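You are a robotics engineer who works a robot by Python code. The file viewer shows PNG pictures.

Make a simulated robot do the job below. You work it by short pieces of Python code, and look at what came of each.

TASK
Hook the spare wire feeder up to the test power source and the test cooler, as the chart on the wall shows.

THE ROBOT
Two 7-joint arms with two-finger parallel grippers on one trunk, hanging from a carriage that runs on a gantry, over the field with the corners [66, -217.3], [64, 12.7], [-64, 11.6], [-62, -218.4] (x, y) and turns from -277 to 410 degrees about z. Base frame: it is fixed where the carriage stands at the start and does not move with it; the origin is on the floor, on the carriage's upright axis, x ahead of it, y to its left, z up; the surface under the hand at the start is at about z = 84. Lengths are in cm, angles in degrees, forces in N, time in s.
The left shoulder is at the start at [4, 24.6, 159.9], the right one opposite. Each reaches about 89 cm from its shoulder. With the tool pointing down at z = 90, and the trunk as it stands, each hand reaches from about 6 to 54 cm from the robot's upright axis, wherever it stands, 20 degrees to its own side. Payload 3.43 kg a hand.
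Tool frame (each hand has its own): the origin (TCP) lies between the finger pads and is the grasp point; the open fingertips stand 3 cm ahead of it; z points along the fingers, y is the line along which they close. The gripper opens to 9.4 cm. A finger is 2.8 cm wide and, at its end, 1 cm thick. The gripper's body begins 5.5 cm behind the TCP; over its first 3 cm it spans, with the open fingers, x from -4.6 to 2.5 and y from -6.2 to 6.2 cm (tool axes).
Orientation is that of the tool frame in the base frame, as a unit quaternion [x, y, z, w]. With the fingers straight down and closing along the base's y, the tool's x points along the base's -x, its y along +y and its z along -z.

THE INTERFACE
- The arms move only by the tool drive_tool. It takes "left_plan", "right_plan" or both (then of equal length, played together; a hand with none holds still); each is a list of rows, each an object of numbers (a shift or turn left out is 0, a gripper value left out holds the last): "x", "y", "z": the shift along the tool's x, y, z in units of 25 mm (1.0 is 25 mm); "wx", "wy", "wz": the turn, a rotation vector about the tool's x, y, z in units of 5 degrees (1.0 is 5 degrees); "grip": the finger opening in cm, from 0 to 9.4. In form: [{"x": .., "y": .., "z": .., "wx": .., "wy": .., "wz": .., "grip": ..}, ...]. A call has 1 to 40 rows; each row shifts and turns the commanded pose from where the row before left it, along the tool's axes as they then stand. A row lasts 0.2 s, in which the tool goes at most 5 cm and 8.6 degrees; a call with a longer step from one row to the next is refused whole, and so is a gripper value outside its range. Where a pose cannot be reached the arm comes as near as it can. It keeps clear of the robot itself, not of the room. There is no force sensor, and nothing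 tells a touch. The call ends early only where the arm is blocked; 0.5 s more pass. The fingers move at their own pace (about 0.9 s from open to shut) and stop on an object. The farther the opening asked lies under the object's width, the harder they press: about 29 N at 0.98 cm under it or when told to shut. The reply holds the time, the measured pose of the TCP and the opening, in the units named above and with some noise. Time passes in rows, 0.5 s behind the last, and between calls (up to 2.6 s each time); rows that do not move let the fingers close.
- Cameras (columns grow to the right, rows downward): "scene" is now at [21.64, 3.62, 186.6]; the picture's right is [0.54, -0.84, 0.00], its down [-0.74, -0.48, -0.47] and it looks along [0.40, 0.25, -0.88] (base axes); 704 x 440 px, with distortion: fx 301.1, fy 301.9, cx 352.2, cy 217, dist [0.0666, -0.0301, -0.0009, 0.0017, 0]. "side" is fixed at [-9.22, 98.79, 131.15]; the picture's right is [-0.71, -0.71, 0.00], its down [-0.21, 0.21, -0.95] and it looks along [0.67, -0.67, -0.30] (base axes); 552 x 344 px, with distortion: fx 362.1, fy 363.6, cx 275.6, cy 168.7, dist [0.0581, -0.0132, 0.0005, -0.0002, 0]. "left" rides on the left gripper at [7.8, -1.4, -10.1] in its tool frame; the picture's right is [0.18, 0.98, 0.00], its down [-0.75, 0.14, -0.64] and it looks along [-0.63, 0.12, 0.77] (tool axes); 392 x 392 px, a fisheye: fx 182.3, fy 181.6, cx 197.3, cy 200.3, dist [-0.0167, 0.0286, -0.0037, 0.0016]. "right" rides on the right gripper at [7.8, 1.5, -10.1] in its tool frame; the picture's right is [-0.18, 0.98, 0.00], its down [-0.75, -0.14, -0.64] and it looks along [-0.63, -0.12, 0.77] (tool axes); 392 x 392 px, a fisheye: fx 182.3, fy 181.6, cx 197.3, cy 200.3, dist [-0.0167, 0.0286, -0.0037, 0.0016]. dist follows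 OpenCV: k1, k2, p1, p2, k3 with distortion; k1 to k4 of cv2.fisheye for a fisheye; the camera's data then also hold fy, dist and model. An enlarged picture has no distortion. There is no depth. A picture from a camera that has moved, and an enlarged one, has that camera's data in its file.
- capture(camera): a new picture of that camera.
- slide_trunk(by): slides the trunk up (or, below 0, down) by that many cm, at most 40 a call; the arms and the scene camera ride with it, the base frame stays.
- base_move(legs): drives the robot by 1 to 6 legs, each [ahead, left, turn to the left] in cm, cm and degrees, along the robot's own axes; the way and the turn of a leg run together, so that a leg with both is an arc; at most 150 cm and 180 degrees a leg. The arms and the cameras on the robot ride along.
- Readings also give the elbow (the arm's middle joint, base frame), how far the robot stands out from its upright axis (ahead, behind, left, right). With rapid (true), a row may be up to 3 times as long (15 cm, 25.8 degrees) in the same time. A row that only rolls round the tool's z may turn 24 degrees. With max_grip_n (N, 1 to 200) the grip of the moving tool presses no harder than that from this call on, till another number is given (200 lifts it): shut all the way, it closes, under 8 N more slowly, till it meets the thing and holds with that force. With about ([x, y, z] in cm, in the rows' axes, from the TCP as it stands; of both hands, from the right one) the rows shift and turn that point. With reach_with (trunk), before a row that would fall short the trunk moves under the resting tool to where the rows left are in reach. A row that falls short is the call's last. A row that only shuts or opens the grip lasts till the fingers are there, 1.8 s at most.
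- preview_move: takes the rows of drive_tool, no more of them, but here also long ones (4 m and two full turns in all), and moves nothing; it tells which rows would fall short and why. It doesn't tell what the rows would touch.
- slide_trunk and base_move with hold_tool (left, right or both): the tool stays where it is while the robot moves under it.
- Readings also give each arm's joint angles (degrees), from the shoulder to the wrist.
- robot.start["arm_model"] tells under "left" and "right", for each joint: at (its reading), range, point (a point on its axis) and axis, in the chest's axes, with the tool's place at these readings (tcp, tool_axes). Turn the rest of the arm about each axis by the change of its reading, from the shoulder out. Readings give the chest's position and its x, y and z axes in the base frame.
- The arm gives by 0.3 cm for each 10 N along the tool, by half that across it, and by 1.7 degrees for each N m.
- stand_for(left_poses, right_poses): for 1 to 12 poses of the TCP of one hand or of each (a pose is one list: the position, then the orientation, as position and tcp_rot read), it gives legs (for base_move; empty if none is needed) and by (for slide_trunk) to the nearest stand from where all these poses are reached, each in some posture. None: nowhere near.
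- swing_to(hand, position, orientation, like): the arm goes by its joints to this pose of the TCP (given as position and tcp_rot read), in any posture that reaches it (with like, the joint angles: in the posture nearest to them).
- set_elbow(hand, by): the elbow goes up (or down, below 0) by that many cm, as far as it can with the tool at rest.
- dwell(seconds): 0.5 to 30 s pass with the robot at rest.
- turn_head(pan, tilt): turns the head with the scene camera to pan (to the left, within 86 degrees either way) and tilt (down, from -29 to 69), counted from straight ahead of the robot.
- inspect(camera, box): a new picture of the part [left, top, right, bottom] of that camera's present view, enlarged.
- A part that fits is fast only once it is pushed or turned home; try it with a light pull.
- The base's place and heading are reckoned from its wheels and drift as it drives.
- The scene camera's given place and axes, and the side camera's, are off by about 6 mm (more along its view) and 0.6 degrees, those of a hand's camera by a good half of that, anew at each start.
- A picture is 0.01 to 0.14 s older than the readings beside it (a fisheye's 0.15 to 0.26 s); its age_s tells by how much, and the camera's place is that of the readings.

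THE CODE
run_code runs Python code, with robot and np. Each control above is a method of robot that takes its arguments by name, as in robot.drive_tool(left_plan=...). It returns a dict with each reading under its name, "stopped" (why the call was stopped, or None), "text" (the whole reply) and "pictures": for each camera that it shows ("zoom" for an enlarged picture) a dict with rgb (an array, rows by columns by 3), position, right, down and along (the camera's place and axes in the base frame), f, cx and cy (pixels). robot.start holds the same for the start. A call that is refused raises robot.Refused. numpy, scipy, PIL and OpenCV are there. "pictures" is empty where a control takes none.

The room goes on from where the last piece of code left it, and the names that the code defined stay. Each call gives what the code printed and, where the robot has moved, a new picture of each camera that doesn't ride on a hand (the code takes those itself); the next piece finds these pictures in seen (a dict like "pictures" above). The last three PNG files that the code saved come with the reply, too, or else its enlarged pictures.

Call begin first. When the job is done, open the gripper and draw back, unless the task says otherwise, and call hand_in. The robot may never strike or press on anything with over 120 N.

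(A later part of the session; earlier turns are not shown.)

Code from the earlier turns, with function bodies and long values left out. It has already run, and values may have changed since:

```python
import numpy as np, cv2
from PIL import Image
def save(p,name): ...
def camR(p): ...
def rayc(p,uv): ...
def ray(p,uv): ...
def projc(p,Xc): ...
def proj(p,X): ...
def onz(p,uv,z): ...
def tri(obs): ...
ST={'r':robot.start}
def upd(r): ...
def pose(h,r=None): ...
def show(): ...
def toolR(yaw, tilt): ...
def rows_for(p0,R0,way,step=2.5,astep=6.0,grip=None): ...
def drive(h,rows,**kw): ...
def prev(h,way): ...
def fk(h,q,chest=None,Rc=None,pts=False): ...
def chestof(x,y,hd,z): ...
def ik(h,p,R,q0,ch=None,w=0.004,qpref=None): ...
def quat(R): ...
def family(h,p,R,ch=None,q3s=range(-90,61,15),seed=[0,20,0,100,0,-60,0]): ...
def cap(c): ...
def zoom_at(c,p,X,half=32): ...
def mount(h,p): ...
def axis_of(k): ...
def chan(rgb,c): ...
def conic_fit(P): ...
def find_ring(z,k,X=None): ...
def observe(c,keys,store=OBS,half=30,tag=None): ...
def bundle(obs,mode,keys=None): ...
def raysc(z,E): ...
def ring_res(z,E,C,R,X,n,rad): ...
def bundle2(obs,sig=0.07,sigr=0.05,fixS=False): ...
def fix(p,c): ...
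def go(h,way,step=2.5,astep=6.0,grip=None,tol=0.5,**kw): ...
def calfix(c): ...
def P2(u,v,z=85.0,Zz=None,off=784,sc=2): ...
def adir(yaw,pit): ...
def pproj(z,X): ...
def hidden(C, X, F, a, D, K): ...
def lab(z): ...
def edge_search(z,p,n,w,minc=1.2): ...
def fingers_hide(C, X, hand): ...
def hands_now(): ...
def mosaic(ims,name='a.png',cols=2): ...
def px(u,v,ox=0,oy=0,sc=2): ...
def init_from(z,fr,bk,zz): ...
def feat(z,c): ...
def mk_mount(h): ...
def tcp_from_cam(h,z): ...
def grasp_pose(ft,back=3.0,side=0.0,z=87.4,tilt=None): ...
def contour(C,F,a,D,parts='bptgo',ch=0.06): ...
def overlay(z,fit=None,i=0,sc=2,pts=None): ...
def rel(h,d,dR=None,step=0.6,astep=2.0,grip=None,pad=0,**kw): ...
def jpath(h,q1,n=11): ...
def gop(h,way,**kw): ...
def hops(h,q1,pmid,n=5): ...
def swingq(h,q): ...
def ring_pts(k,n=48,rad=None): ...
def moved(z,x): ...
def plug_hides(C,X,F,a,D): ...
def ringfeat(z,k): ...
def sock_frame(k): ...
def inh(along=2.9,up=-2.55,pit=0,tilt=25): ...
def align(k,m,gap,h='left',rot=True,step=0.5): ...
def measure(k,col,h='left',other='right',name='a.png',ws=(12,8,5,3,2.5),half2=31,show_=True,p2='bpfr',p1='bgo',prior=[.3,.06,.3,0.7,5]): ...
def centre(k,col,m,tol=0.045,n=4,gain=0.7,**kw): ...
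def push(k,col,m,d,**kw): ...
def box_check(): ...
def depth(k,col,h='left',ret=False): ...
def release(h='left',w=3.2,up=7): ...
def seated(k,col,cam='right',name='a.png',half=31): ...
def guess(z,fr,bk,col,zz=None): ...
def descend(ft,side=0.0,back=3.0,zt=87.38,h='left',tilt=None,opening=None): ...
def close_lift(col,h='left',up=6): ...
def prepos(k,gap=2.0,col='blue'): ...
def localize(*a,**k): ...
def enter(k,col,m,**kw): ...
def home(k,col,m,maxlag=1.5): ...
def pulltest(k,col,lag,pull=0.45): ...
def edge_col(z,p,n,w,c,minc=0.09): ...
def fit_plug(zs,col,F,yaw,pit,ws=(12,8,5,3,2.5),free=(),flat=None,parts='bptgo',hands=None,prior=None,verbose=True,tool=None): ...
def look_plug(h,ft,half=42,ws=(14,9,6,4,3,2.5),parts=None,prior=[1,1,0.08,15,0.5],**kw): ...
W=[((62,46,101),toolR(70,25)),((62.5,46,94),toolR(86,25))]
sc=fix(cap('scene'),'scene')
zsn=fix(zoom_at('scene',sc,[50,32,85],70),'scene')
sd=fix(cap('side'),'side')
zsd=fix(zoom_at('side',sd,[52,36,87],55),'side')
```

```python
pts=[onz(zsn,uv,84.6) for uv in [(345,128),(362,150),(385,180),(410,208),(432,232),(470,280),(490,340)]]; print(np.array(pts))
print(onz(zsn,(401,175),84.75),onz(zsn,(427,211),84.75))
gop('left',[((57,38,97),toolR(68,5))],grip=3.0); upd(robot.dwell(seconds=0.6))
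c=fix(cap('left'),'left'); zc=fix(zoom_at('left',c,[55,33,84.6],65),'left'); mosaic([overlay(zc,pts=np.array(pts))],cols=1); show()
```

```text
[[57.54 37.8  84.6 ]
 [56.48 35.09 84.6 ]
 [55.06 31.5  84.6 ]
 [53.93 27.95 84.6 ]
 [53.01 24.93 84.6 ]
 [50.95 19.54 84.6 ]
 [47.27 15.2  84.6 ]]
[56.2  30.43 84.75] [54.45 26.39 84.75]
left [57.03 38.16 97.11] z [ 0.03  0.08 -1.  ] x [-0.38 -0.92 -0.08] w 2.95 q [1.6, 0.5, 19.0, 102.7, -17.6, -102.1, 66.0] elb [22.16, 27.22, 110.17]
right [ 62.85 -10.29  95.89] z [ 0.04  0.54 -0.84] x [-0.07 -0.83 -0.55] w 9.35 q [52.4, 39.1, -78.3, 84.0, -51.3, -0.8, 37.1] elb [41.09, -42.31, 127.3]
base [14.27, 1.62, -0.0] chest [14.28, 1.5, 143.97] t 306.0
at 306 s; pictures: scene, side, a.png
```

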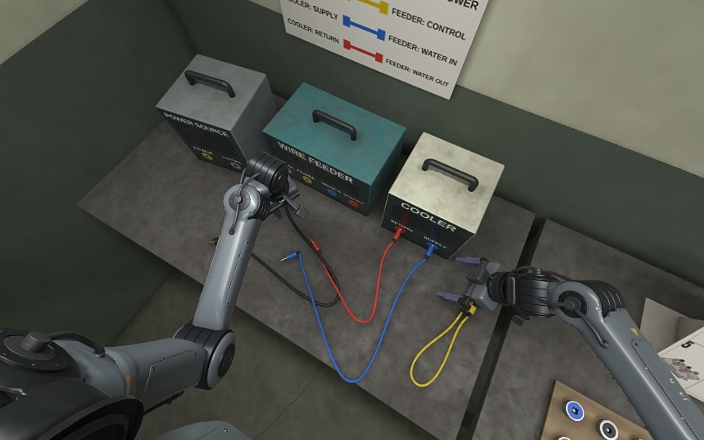

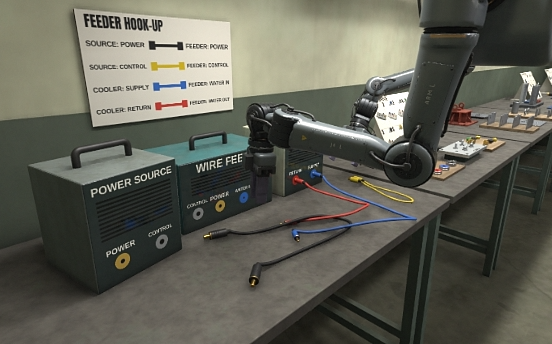

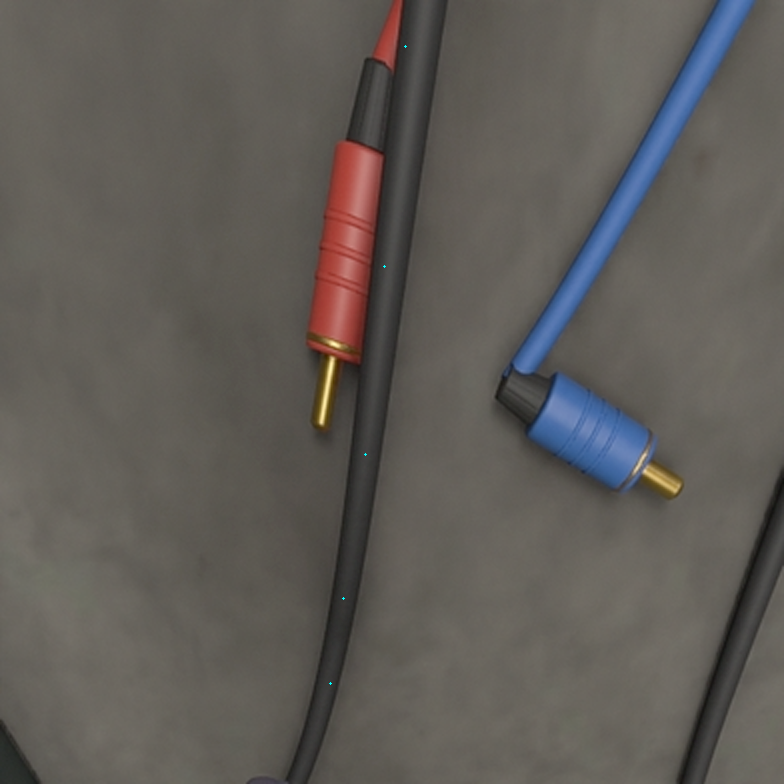

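```python
Rg=toolR(68,0); gop('left',[((56.0,33.9,91),Rg),((56.0,33.9,87.25),Rg)],step=0.8,grip=2.6)
upd(robot.drive_tool(left_plan=[dict(grip=2.0),dict(grip=1.4),dict(grip=1.0),dict(grip=0.0)],max_grip_n=12)); upd(robot.dwell(seconds=0.5)); print(ST['r']['left_width'])
gop('left',[((56.3,33.7,92.5),Rg),((61.8,31.5,92.5),toolR(70,0)),((61.8,31.5,88),toolR(70,0))],step=0.8); show()
sd=fix(cap('side'),'side'); zsd=fix(zoom_at('side',sd,[54,32,87],50),'side'); save(zsd,'c.png')
Image.fromarray(cap('left')['rgb']).resize((784,784),Image.LANCZOS).save('a.png')
```

```text
0.83
left [61.71 31.3  87.96] z [-0.  0. -1.] x [-0.35 -0.94 -0.  ] w 0.83 q [7.9, 1.6, 8.2, 80.7, -10.5, -88.6, 71.8] elb [25.99, 27.53, 110.99]
right [ 62.85 -10.28  95.89] z [ 0.04  0.54 -0.84] x [-0.07 -0.83 -0.55] w 9.35 q [52.4, 39.1, -78.3, 84.0, -51.3, -0.8, 37.1] elb [41.09, -42.31, 127.3]
base [14.27, 1.62, -0.0] chest [14.27, 1.51, 143.97] t 315.8
at 316 s; pictures: scene, side, c.png, a.png
```

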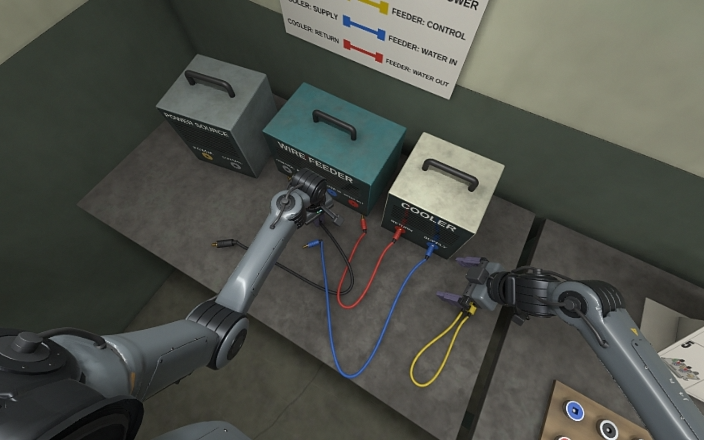

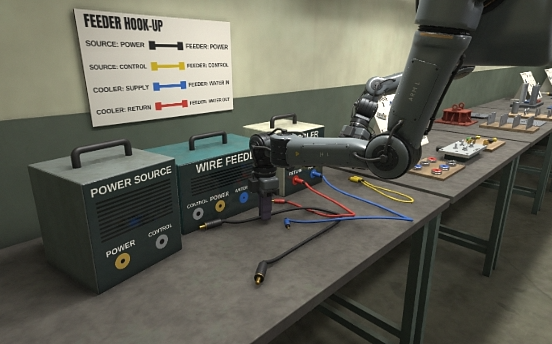

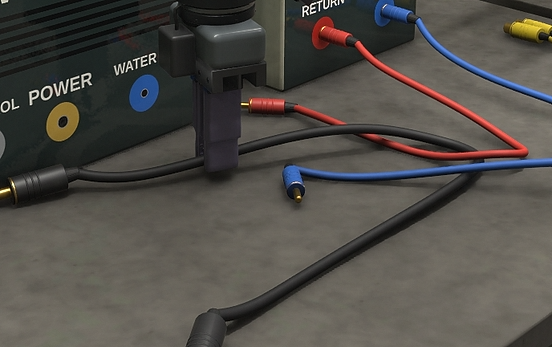

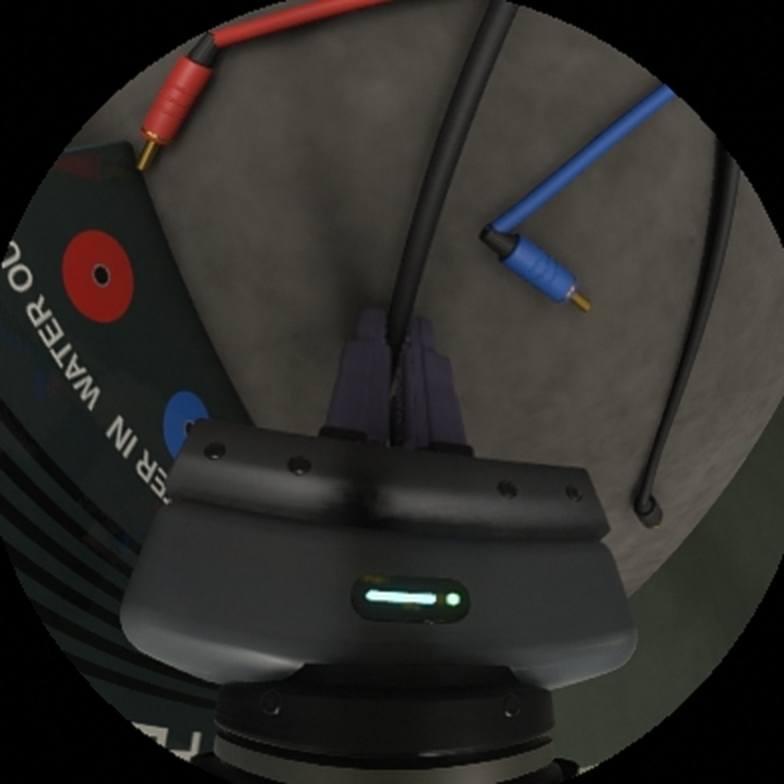

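```python
sc=fix(cap('scene'),'scene'); zsn=fix(zoom_at('scene',sc,[53,17,85],55),'scene'); save(zsn,'b.png')
W=[((57,-3,102),toolR(60,15)),((51,12,99),toolR(25,0))]; print(prev('right',W+[((50,15,88),toolR(22,0)),((45,12,90),toolR(100,0))]))
gop('right',W,grip=2.6); upd(robot.dwell(seconds=0.6)); show()
c=fix(cap('right'),'right'); zc=fix(zoom_at('right',c,[50,15,85.5],70),'right'); mosaic([overlay(c),overlay(zc)])
```

```text
every row is in reach
left [61.79 31.35 88.01] z [ 0.  0. -1.] x [-0.35 -0.94 -0.  ] w 0.83 q [8.0, 1.6, 8.2, 80.5, -10.5, -88.4, 71.8] elb [25.87, 27.64, 111.27]
right [51.   12.21 98.79] z [ 0. -0. -1.] x [-0.91 -0.42 -0.  ] w 2.6 q [72.0, -8.7, -103.8, 76.3, -75.3, -14.8, 150.2] elb [49.39, -14.99, 133.02]
base [14.27, 1.62, -0.0] chest [14.23, 1.45, 144.07] t 319.7
at 320 s; pictures: scene, side, b.png, a.png
```

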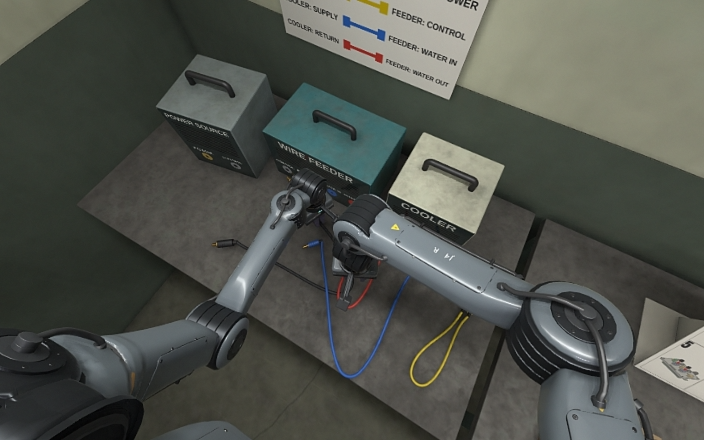

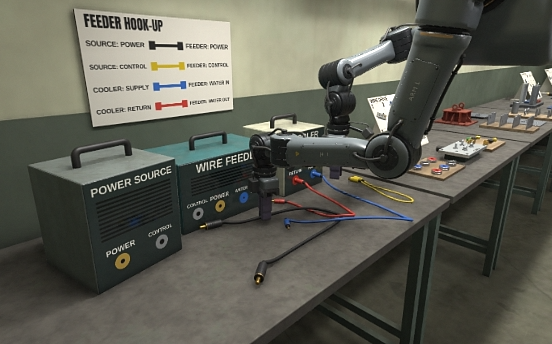

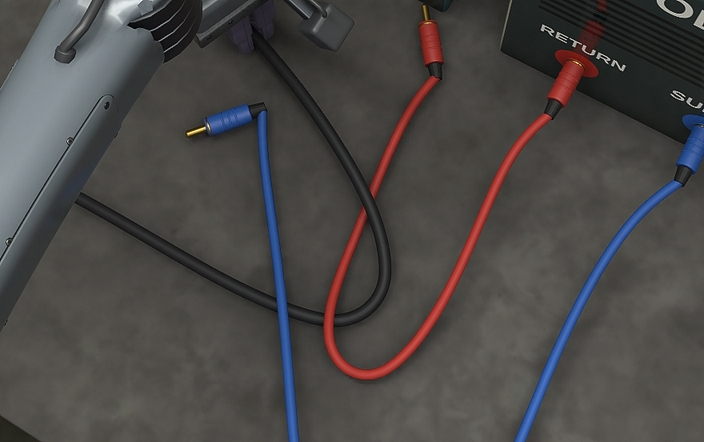

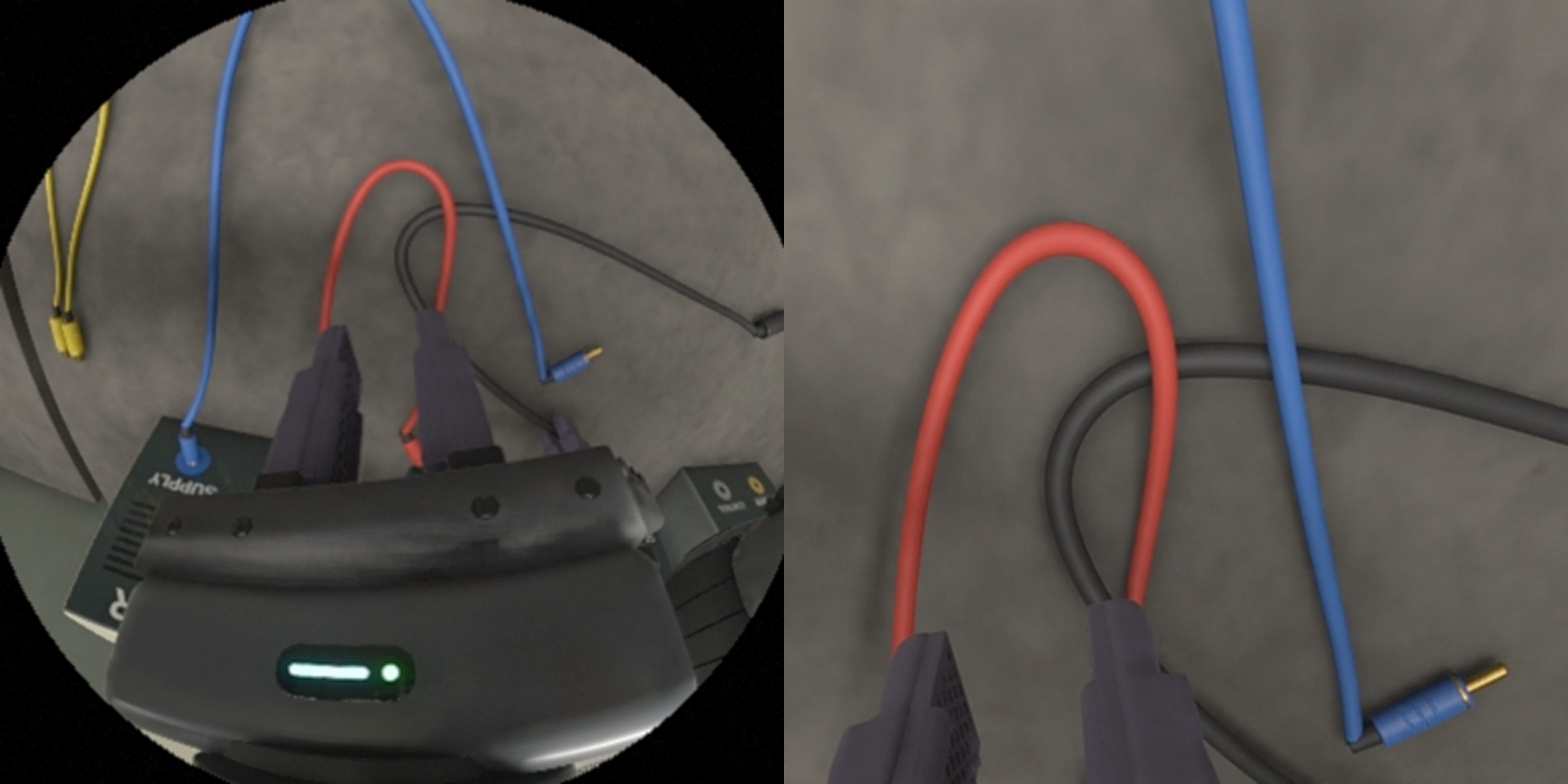

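```python
cs=np.array([(329,340),(330,315),(335,290),(343,265),(353,242),(364,217)],float); cr_=np.array([px(u,v,784) for u,v in [(1150,310),(1163,360),(1165,410),(1160,470),(1150,530),(1138,590)]])
def dens(P,n=60): s=np.linspace(0,len(P)-1,n); return np.c_[np.interp(s,range(len(P)),P[:,0]),np.interp(s,range(len(P)),P[:,1])]
pp=[]
for uv in cs[1:5]:
    best=min(((tri([(zsn,uv),(zc,q)])) for q in dens(cr_)),key=lambda t:t[1].sum()); print(best); 
for zz in (84.4,85.0,85.5): print(zz,[onz(zsn,uv,zz)[:2].round(2).tolist() for uv in cs[1:5]],[onz(zc,uv,zz)[:2].round(2).tolist() for uv in cr_[1:]])
print('black apex',onz(zc,px(1058,480,784),85),'blue',onz(zc,px(1310,500,784),85.3))
```

```text
(array([47.04, 15.21, 82.5 ]), array([0.02, 0.02]))
(array([48.71, 15.78, 82.81]), array([0.01, 0.01]))
(array([50.47, 16.14, 83.28]), array([0., 0.]))
(array([52.11, 16.26, 84.13]), array([0., 0.]))
84.4 [[46.83, 14.98], [48.49, 15.57], [50.28, 15.99], [52.06, 16.22]] [[46.54, 14.77], [47.77, 15.29], [49.45, 15.75], [51.35, 16.09], [53.48, 16.41]]
85.0 [[46.75, 14.91], [48.4, 15.5], [50.18, 15.91], [51.94, 16.14]] [[46.47, 14.66], [47.67, 15.17], [49.3, 15.62], [51.16, 15.95], [53.24, 16.26]]
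85.5 [[46.69, 14.85], [48.33, 15.43], [50.1, 15.85], [51.85, 16.07]] [[46.41, 14.57], [47.58, 15.07], [49.18, 15.51], [50.99, 15.84], [53.03, 16.14]]
black apex [50.38 12.62 85.  ] blue [48.91 20.45 85.3 ]
at 320 s; pictures: none, as the robot has not moved
```

```python
Rg=toolR(12,0); gop('right',[((49.8,15.85,92),Rg),((49.8,15.85,87.3),Rg)],step=0.8,grip=2.0)
upd(robot.drive_tool(right_plan=[dict(grip=1.5),dict(grip=1.0),dict(grip=0.7),dict(grip=0.0)],max_grip_n=14)); upd(robot.dwell(seconds=0.5)); print(ST['r']['right_width'])
gop('left',[((61.5,32,95),toolR(70,0))],step=0.8); show()
sd=fix(cap('side'),'side'); zsd=fix(zoom_at('side',sd,[56,24,88],50),'side'); save(zsd,'c.png')
mosaic([overlay(cap('left')),overlay(cap('right'))])
```

```text
0.66
left [61.6  31.92 94.88] z [-0.01 -0.   -1.  ] x [-0.34 -0.94  0.  ] w 0.83 q [7.9, -0.4, 11.1, 92.1, -10.6, -100.2, 69.4] elb [25.95, 26.83, 110.94]
right [49.77 15.85 87.57] z [ 0. -0. -1.] x [-0.98 -0.2  -0.  ] w 0.65 q [56.3, -18.6, -105.7, 49.1, -65.7, -21.2, 145.7] elb [43.77, -9.38, 125.74]
base [14.27, 1.62, -0.0] chest [14.27, 1.52, 143.86] t 327.8
at 328 s; pictures: scene, side, c.png, a.png
```

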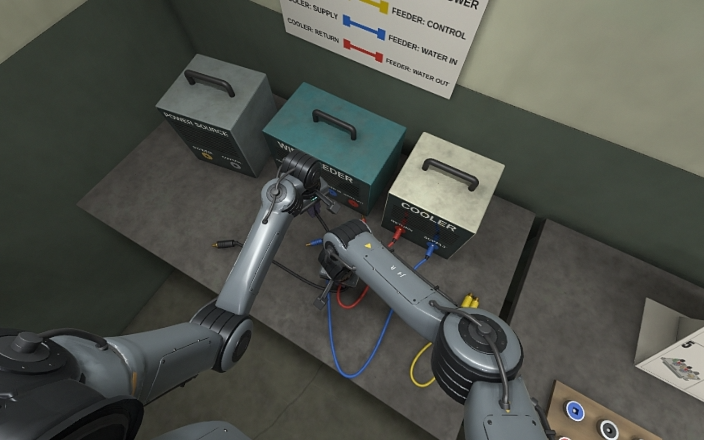

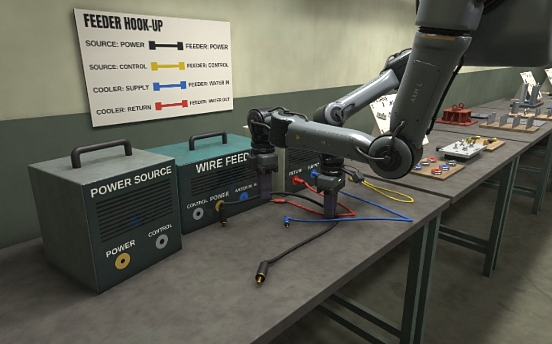

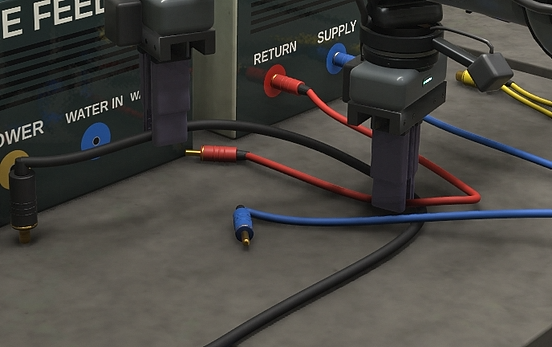

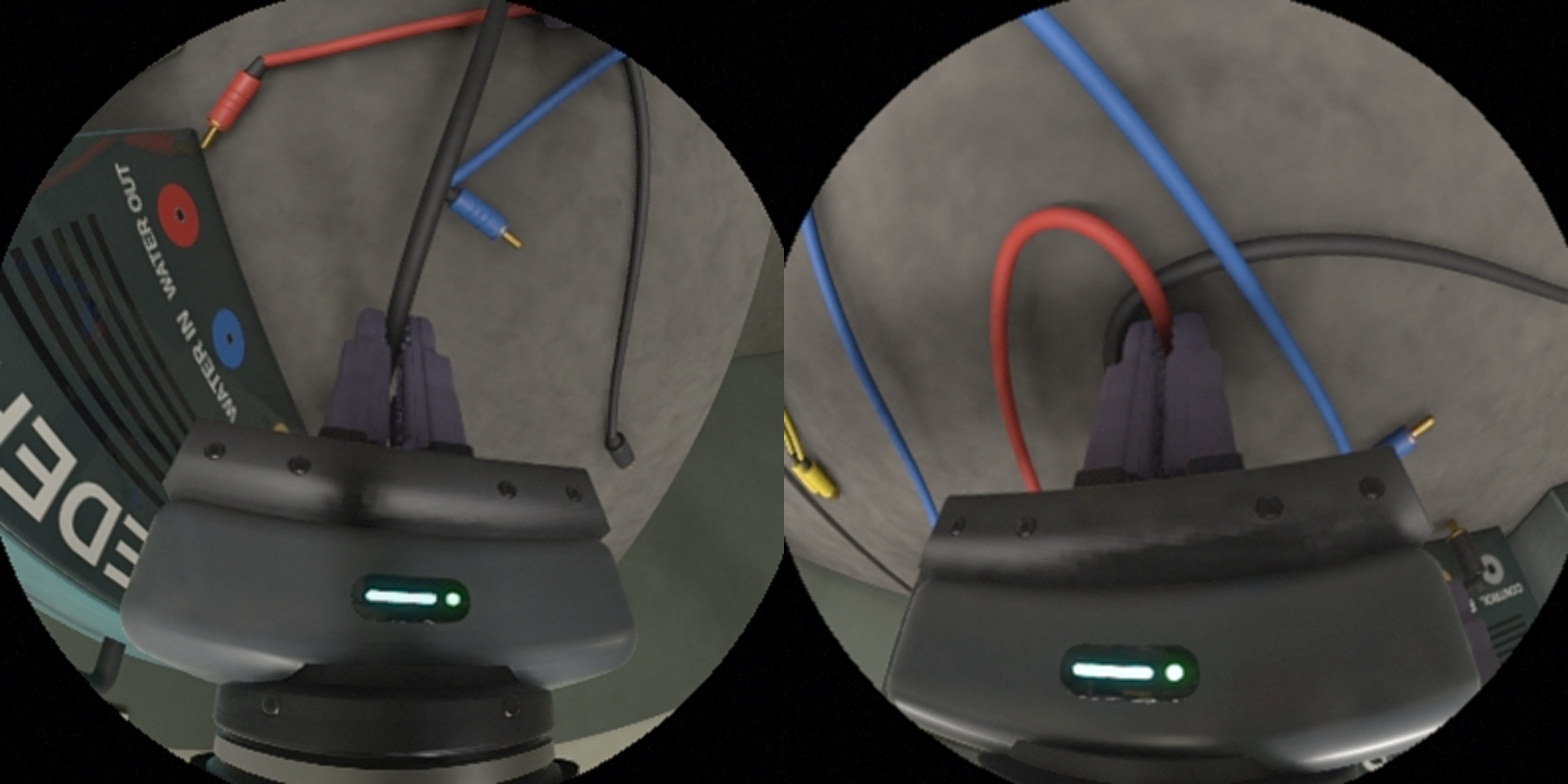

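```python
W=[((49.3,15.7,91.5),toolR(12,0)),((44,13.5,91.5),toolR(25,0)),((42,11,91.5),toolR(65,0))]
gop('right',W,step=0.8,astep=3); show()
sd=fix(cap('side'),'side'); zsd=fix(zoom_at('side',sd,[52,24,88],55),'side'); save(zsd,'c.png')
mosaic([overlay(cap('left')),overlay(cap('right'))])
```

```text
miss right [-1.24 -1.48 -0.75] 4.19
["right joints allow a turn about the tool's z of: [60.0, -300.0]"]
Traceback (most recent call last):
  File "code76", line 3, in <module>
    gop('right',W,step=0.8,astep=3); show()
    ~~~^^^^^^^^^^^^^^^^^^^^^^^^^^^^
  File "code44", line 5, in gop
    return go(h,way,**kw)
  File "code24", line 8, in go
    if np.linalg.norm(e)>1.5 or ea>4: raise RuntimeError('move fell short')
                                      ^^^^^^^^^^^^^^^^^^^^^^^^^^^^^^^^^^^^^
RuntimeError: move fell short
at 334 s; pictures: scene, side
```

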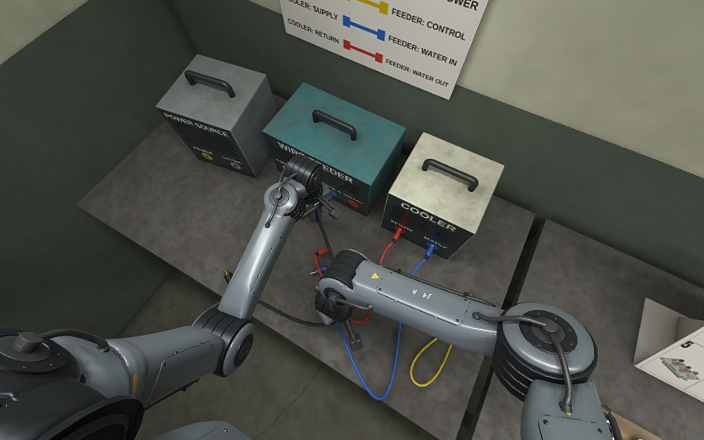

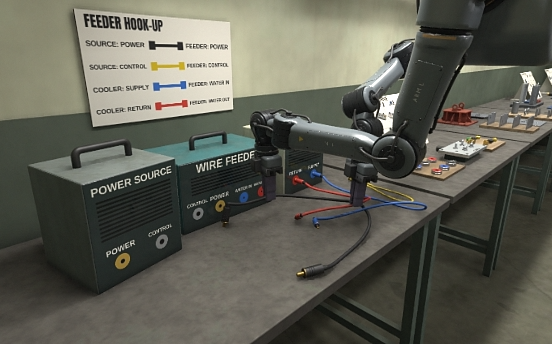

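```python
show()
sd=fix(cap('side'),'side'); zsd=fix(zoom_at('side',sd,[47,24,88],60),'side'); save(zsd,'c.png')
sc=fix(cap('scene'),'scene'); zsn=fix(zoom_at('scene',sc,[46,20,85],75),'scene'); save(zsn,'b.png')
mosaic([overlay(cap('left')),overlay(cap('right'))])
```

```text
left [60.61 30.82 94.35] z [-0.04 -0.02 -1.  ] x [-0.36 -0.93  0.04] w 0.84 q [7.4, -1.7, 11.3, 91.7, -10.8, -101.3, 68.8] elb [25.73, 26.0, 110.84]
right [43.24 12.48 92.25] z [ 0.05  0.05 -1.  ] x [-0.4  -0.91 -0.07] w 0.66 q [64.3, -8.3, -111.9, 83.6, -66.1, -26.1, 114.9] elb [47.77, -15.36, 128.71]
base [14.27, 1.62, -0.0] chest [14.26, 1.49, 143.99] t 333.8
at 334 s; pictures: c.png, b.png, a.png
```

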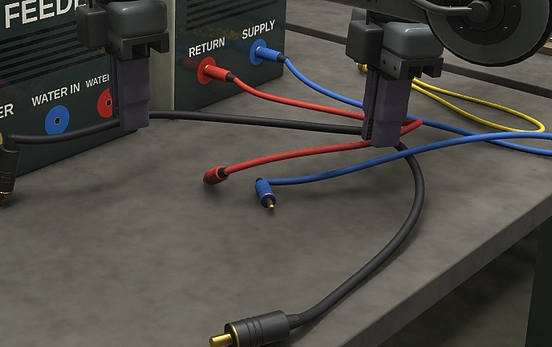

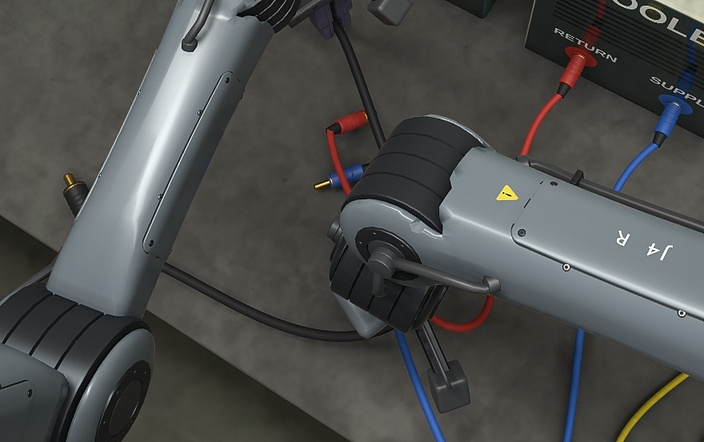

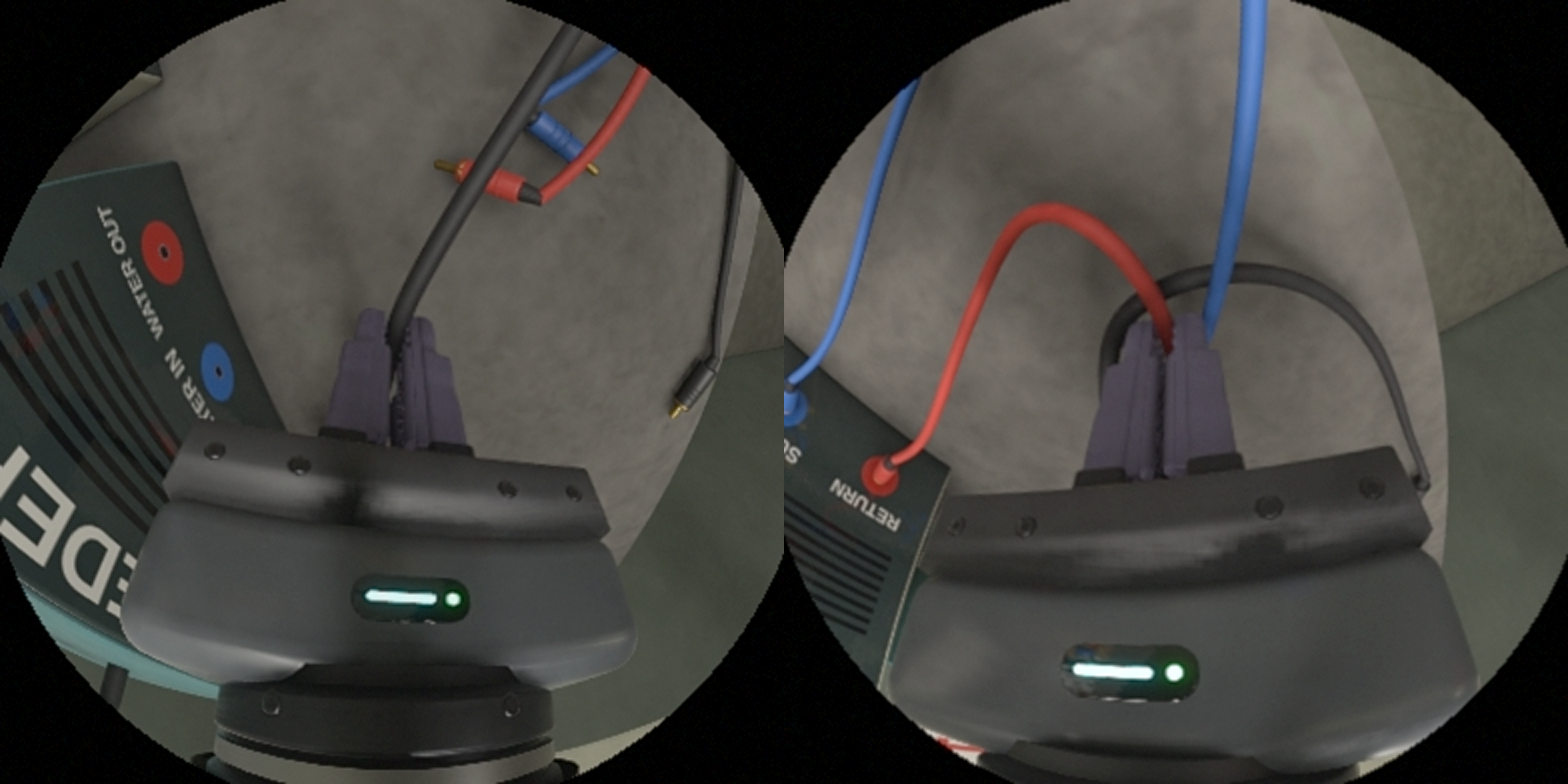

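```python
print(rel('left',[-3.2,-3.2,-1.5],step=0.8)); upd(robot.dwell(seconds=0.6)); show()
t,R=pose('right')
sd=fix(cap('side'),'side'); zsd=fix(zoom_at('side',sd,t-[0,0,2.5],29),'side'); save(zsd,'c.png')
c=fix(cap('right'),'right'); zc=fix(zoom_at('right',c,t-[0,0,2.5],45),'right')
mosaic([overlay(cap('left')),overlay(zc)])
```

```text
[-2.06 -1.9  -1.  ]
left [58.57 28.92 93.36] z [-0. -0. -1.] x [-0.34 -0.94  0.  ] w 0.86 q [2.0, -1.3, 7.0, 96.3, -9.4, -98.5, 72.5] elb [22.69, 25.83, 109.86]
right [42.18 10.98 91.45] z [ 0.01  0.   -1.  ] x [-0.41 -0.91 -0.01] w 0.66 q [63.4, -8.4, -112.2, 82.7, -68.5, -24.1, 116.1] elb [47.57, -15.06, 128.35]
base [14.27, 1.62, -0.0] chest [14.27, 1.48, 143.99] t 336.2
at 336 s; pictures: scene, side, c.png, a.png
```

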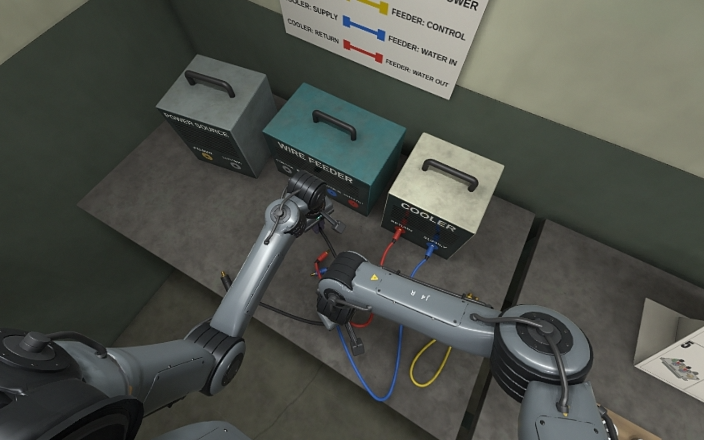

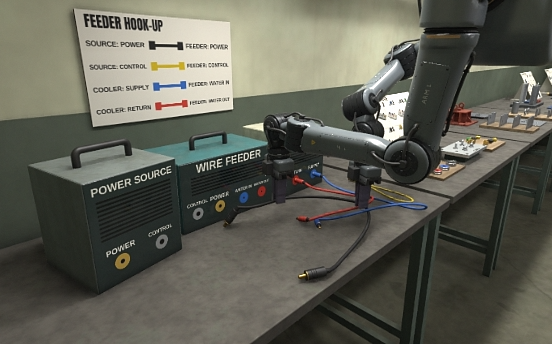

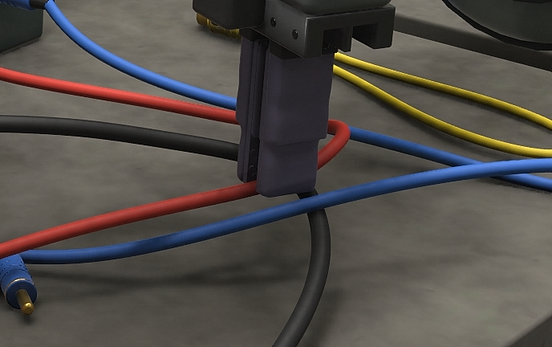

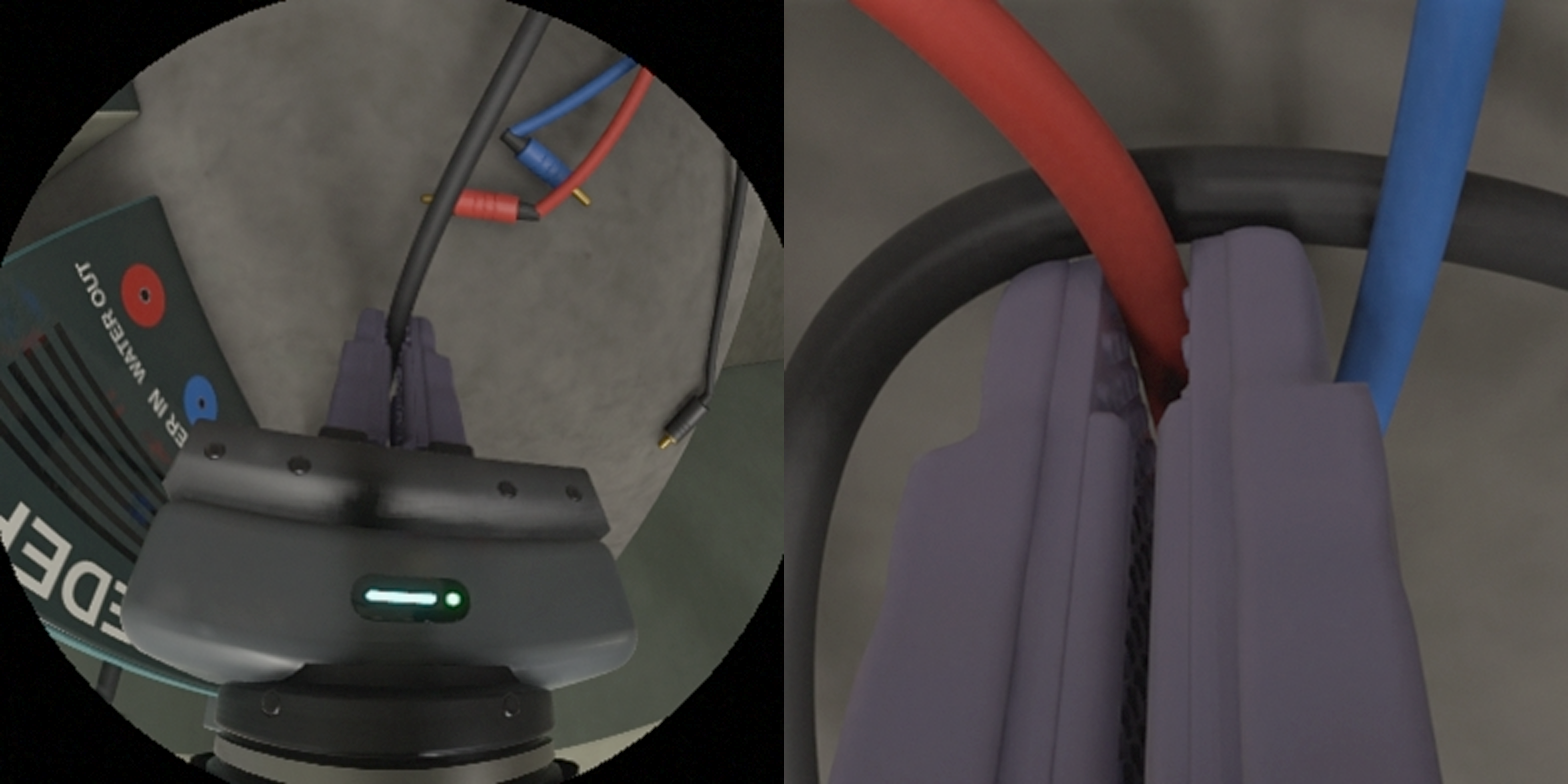

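```python
gop('right',[((44.5,12.5,92),toolR(88,0))],step=0.6,astep=3)
sd=fix(cap('side'),'side'); za=fix(zoom_at('side',sd,[49,26,88],60),'side'); save(za,'b.png')
gop('left',[((59.5,28.5,92),toolR(68,0)),((60.5,27,87.6),toolR(66,0))],step=0.6); show()
sd=fix(cap('side'),'side'); zsd=fix(zoom_at('side',sd,[49,26,88],60),'side'); save(zsd,'c.png')
mosaic([overlay(cap('left')),overlay(cap('right'))])
```

```text
left [60.25 26.85 87.54] z [-0. -0. -1.] x [-0.41 -0.91  0.  ] w 0.86 q [5.1, 0.3, 2.8, 83.5, -9.0, -88.8, 72.2] elb [24.37, 26.46, 110.27]
right [44.26 12.42 91.93] z [-0.01  0.   -1.  ] x [-0.04 -1.    0.  ] w 0.66 q [67.7, -12.2, -115.4, 78.2, -65.7, -16.8, 93.9] elb [47.82, -13.32, 130.5]
base [14.27, 1.62, -0.0] chest [14.25, 1.48, 143.96] t 340.9
at 341 s; pictures: scene, side, b.png, c.png, a.png
```

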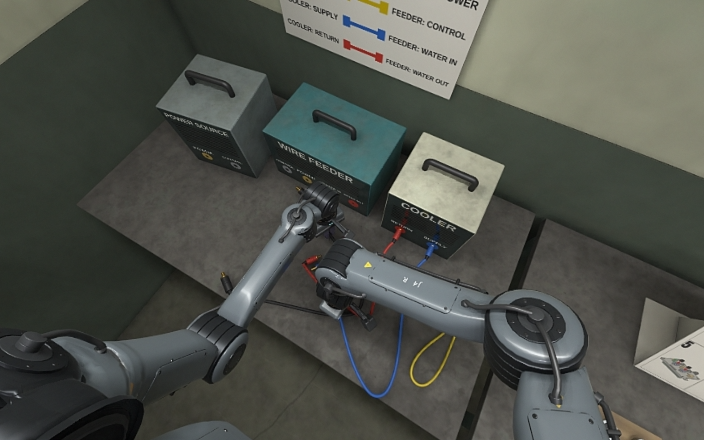

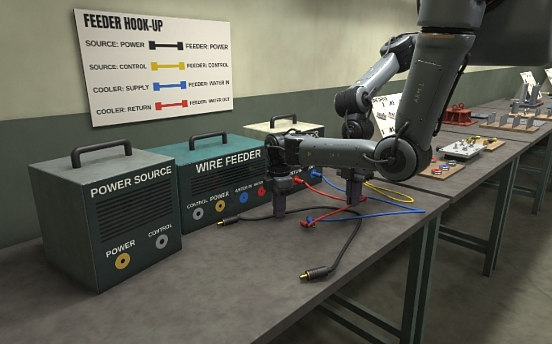

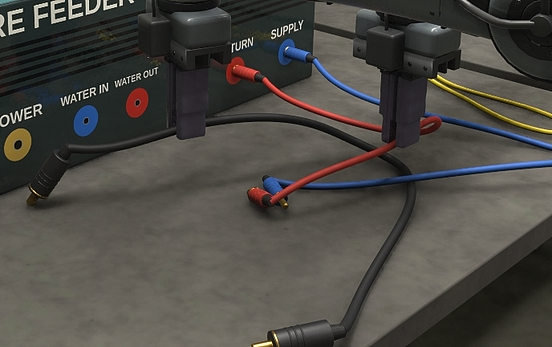

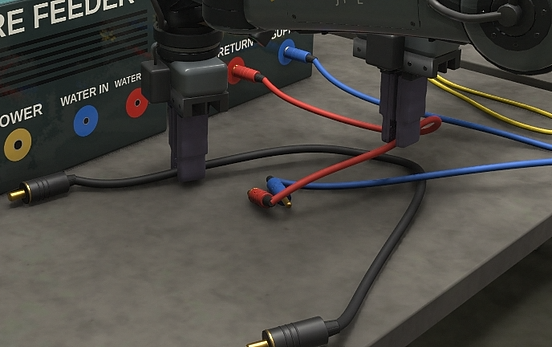

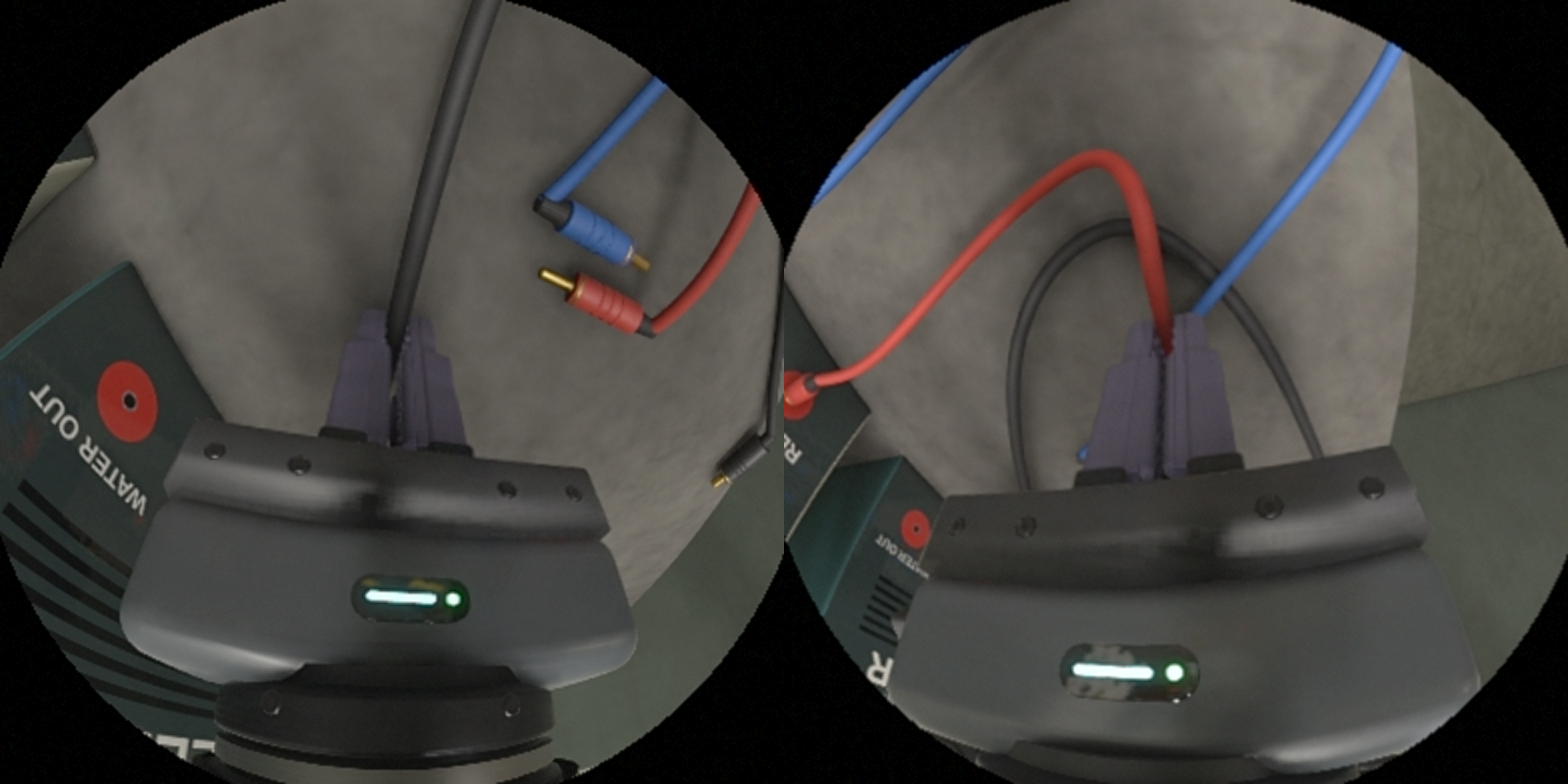

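```python
rel('left',[0,0,-0.25]); upd(robot.drive_tool(left_plan=[dict(grip=g) for g in (1.2,1.6,2.2,3.0,3.0,3.0)],max_grip_n=200))
gop('left',[((60.3,27,96),toolR(66,0)),((57,42,100),toolR(40,15))],step=1.2)
gop('right',[((45,12.5,102),toolR(80,0)),((45,13,102),toolR(18,0))],step=0.8,astep=3); upd(robot.dwell(seconds=1.5)); show()
sd=fix(cap('side'),'side'); zsd=fix(zoom_at('side',sd,[53,20,89],55),'side'); save(zsd,'c.png')
mosaic([overlay(cap('left')),overlay(cap('right'))])
```

```text
left [ 57.04  42.19 100.04] z [ 0.2   0.16 -0.97] x [-0.74 -0.62 -0.26] w 3.05 q [-0.8, 0.8, 25.4, 109.5, -28.4, -95.3, 42.8] elb [20.69, 27.97, 109.71]
right [ 45.12  12.98 102.08] z [ 0.   -0.01 -1.  ] x [-0.95 -0.31 -0.  ] w 0.66 q [77.1, -10.6, -105.4, 89.6, -77.3, -12.7, 172.1] elb [50.16, -14.05, 135.52]
base [14.27, 1.62, -0.0] chest [14.21, 1.58, 143.74] t 357.2
at 357 s; pictures: scene, side, c.png, a.png
```

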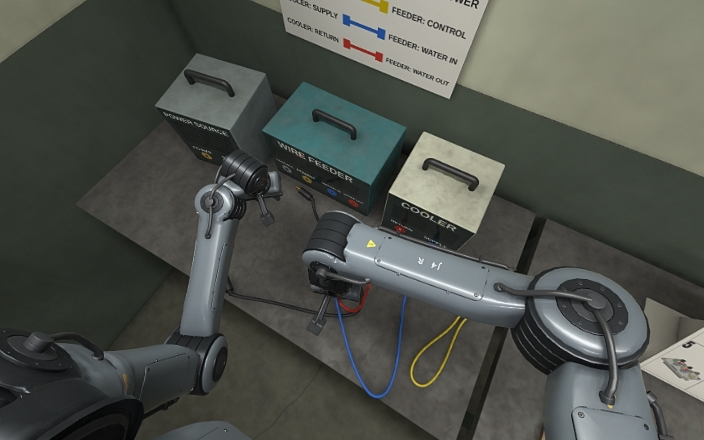

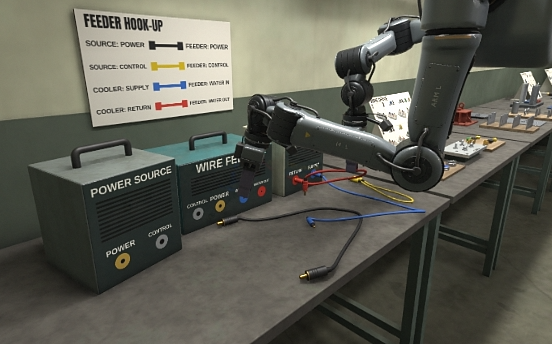

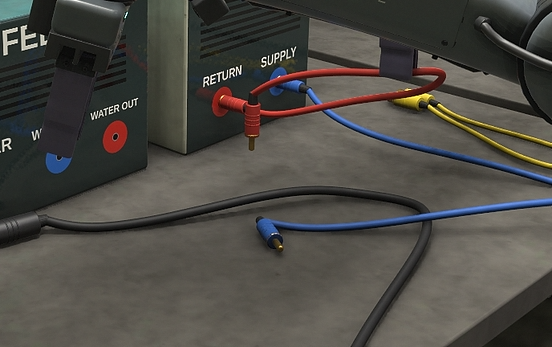

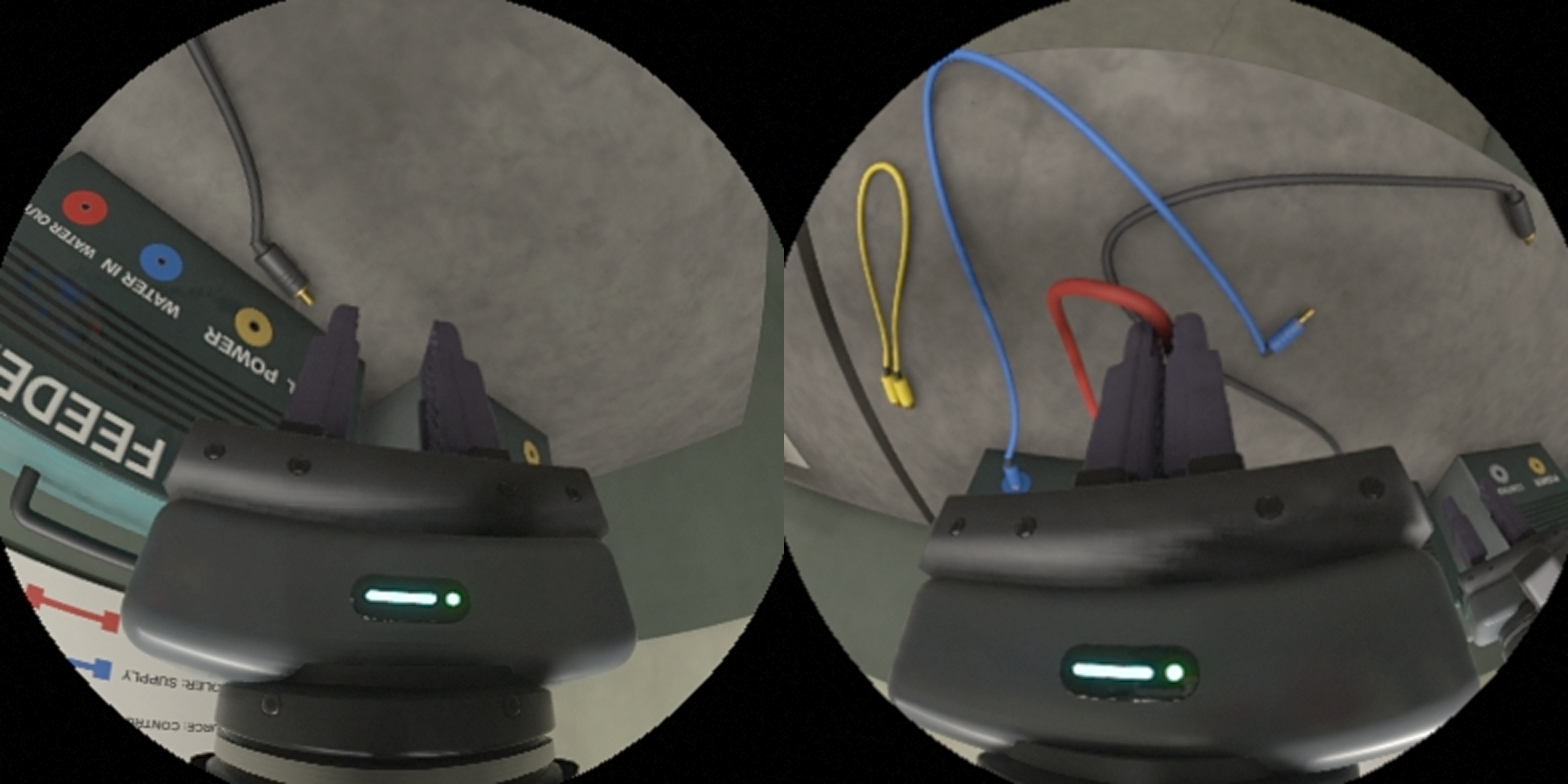

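```python
o,d=ray(zsd,(252,150)); t,R=pose('right')
for s in np.arange(108,120,1.5): X=o+d*s; print(X,np.linalg.norm((X-t)[:2]).round(1))
gop('left',[((57,36,100),toolR(-30,25))],step=1.5); upd(robot.dwell(seconds=0.6))
c=fix(cap('left'),'left'); zc=fix(zoom_at('left',c,[58,18,91],55),'left'); mosaic([overlay(c),overlay(zc)]); show()
```

```text
[54.97 21.29 91.23] 12.9
[55.86 20.23 90.67] 13.0
[56.76 19.16 90.12] 13.2
[57.66 18.1  89.56] 13.5
[58.55 17.03 89.  ] 14.0
[59.45 15.96 88.45] 14.6
[60.35 14.9  87.89] 15.3
[61.24 13.83 87.33] 16.1
  miss left [-0.09 -1.33  0.  ] 16.81
["left hand out of reach, approached as far as the arm can: row 10 (row 10: the arm would meet the robot's body; short by 0.4 cm and 5.0 degrees)", "left joints allow a turn about the tool's z of: [0.0, -280.0]"]
Traceback (most recent call last):
  File "code81", line 4, in <module>
    gop('left',[((57,36,100),toolR(-30,25))],step=1.5); upd(robot.dwell(seconds=0.6))
    ~~~^^^^^^^^^^^^^^^^^^^^^^^^^^^^^^^^^^^^^^^^^^^^^^^
  File "code44", line 5, in gop
    return go(h,way,**kw)
  File "code24", line 8, in go
    if np.linalg.norm(e)>1.5 or ea>4: raise RuntimeError('move fell short')
                                      ^^^^^^^^^^^^^^^^^^^^^^^^^^^^^^^^^^^^^
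RuntimeError: move fell short
at 362 s; pictures: scene, side
```

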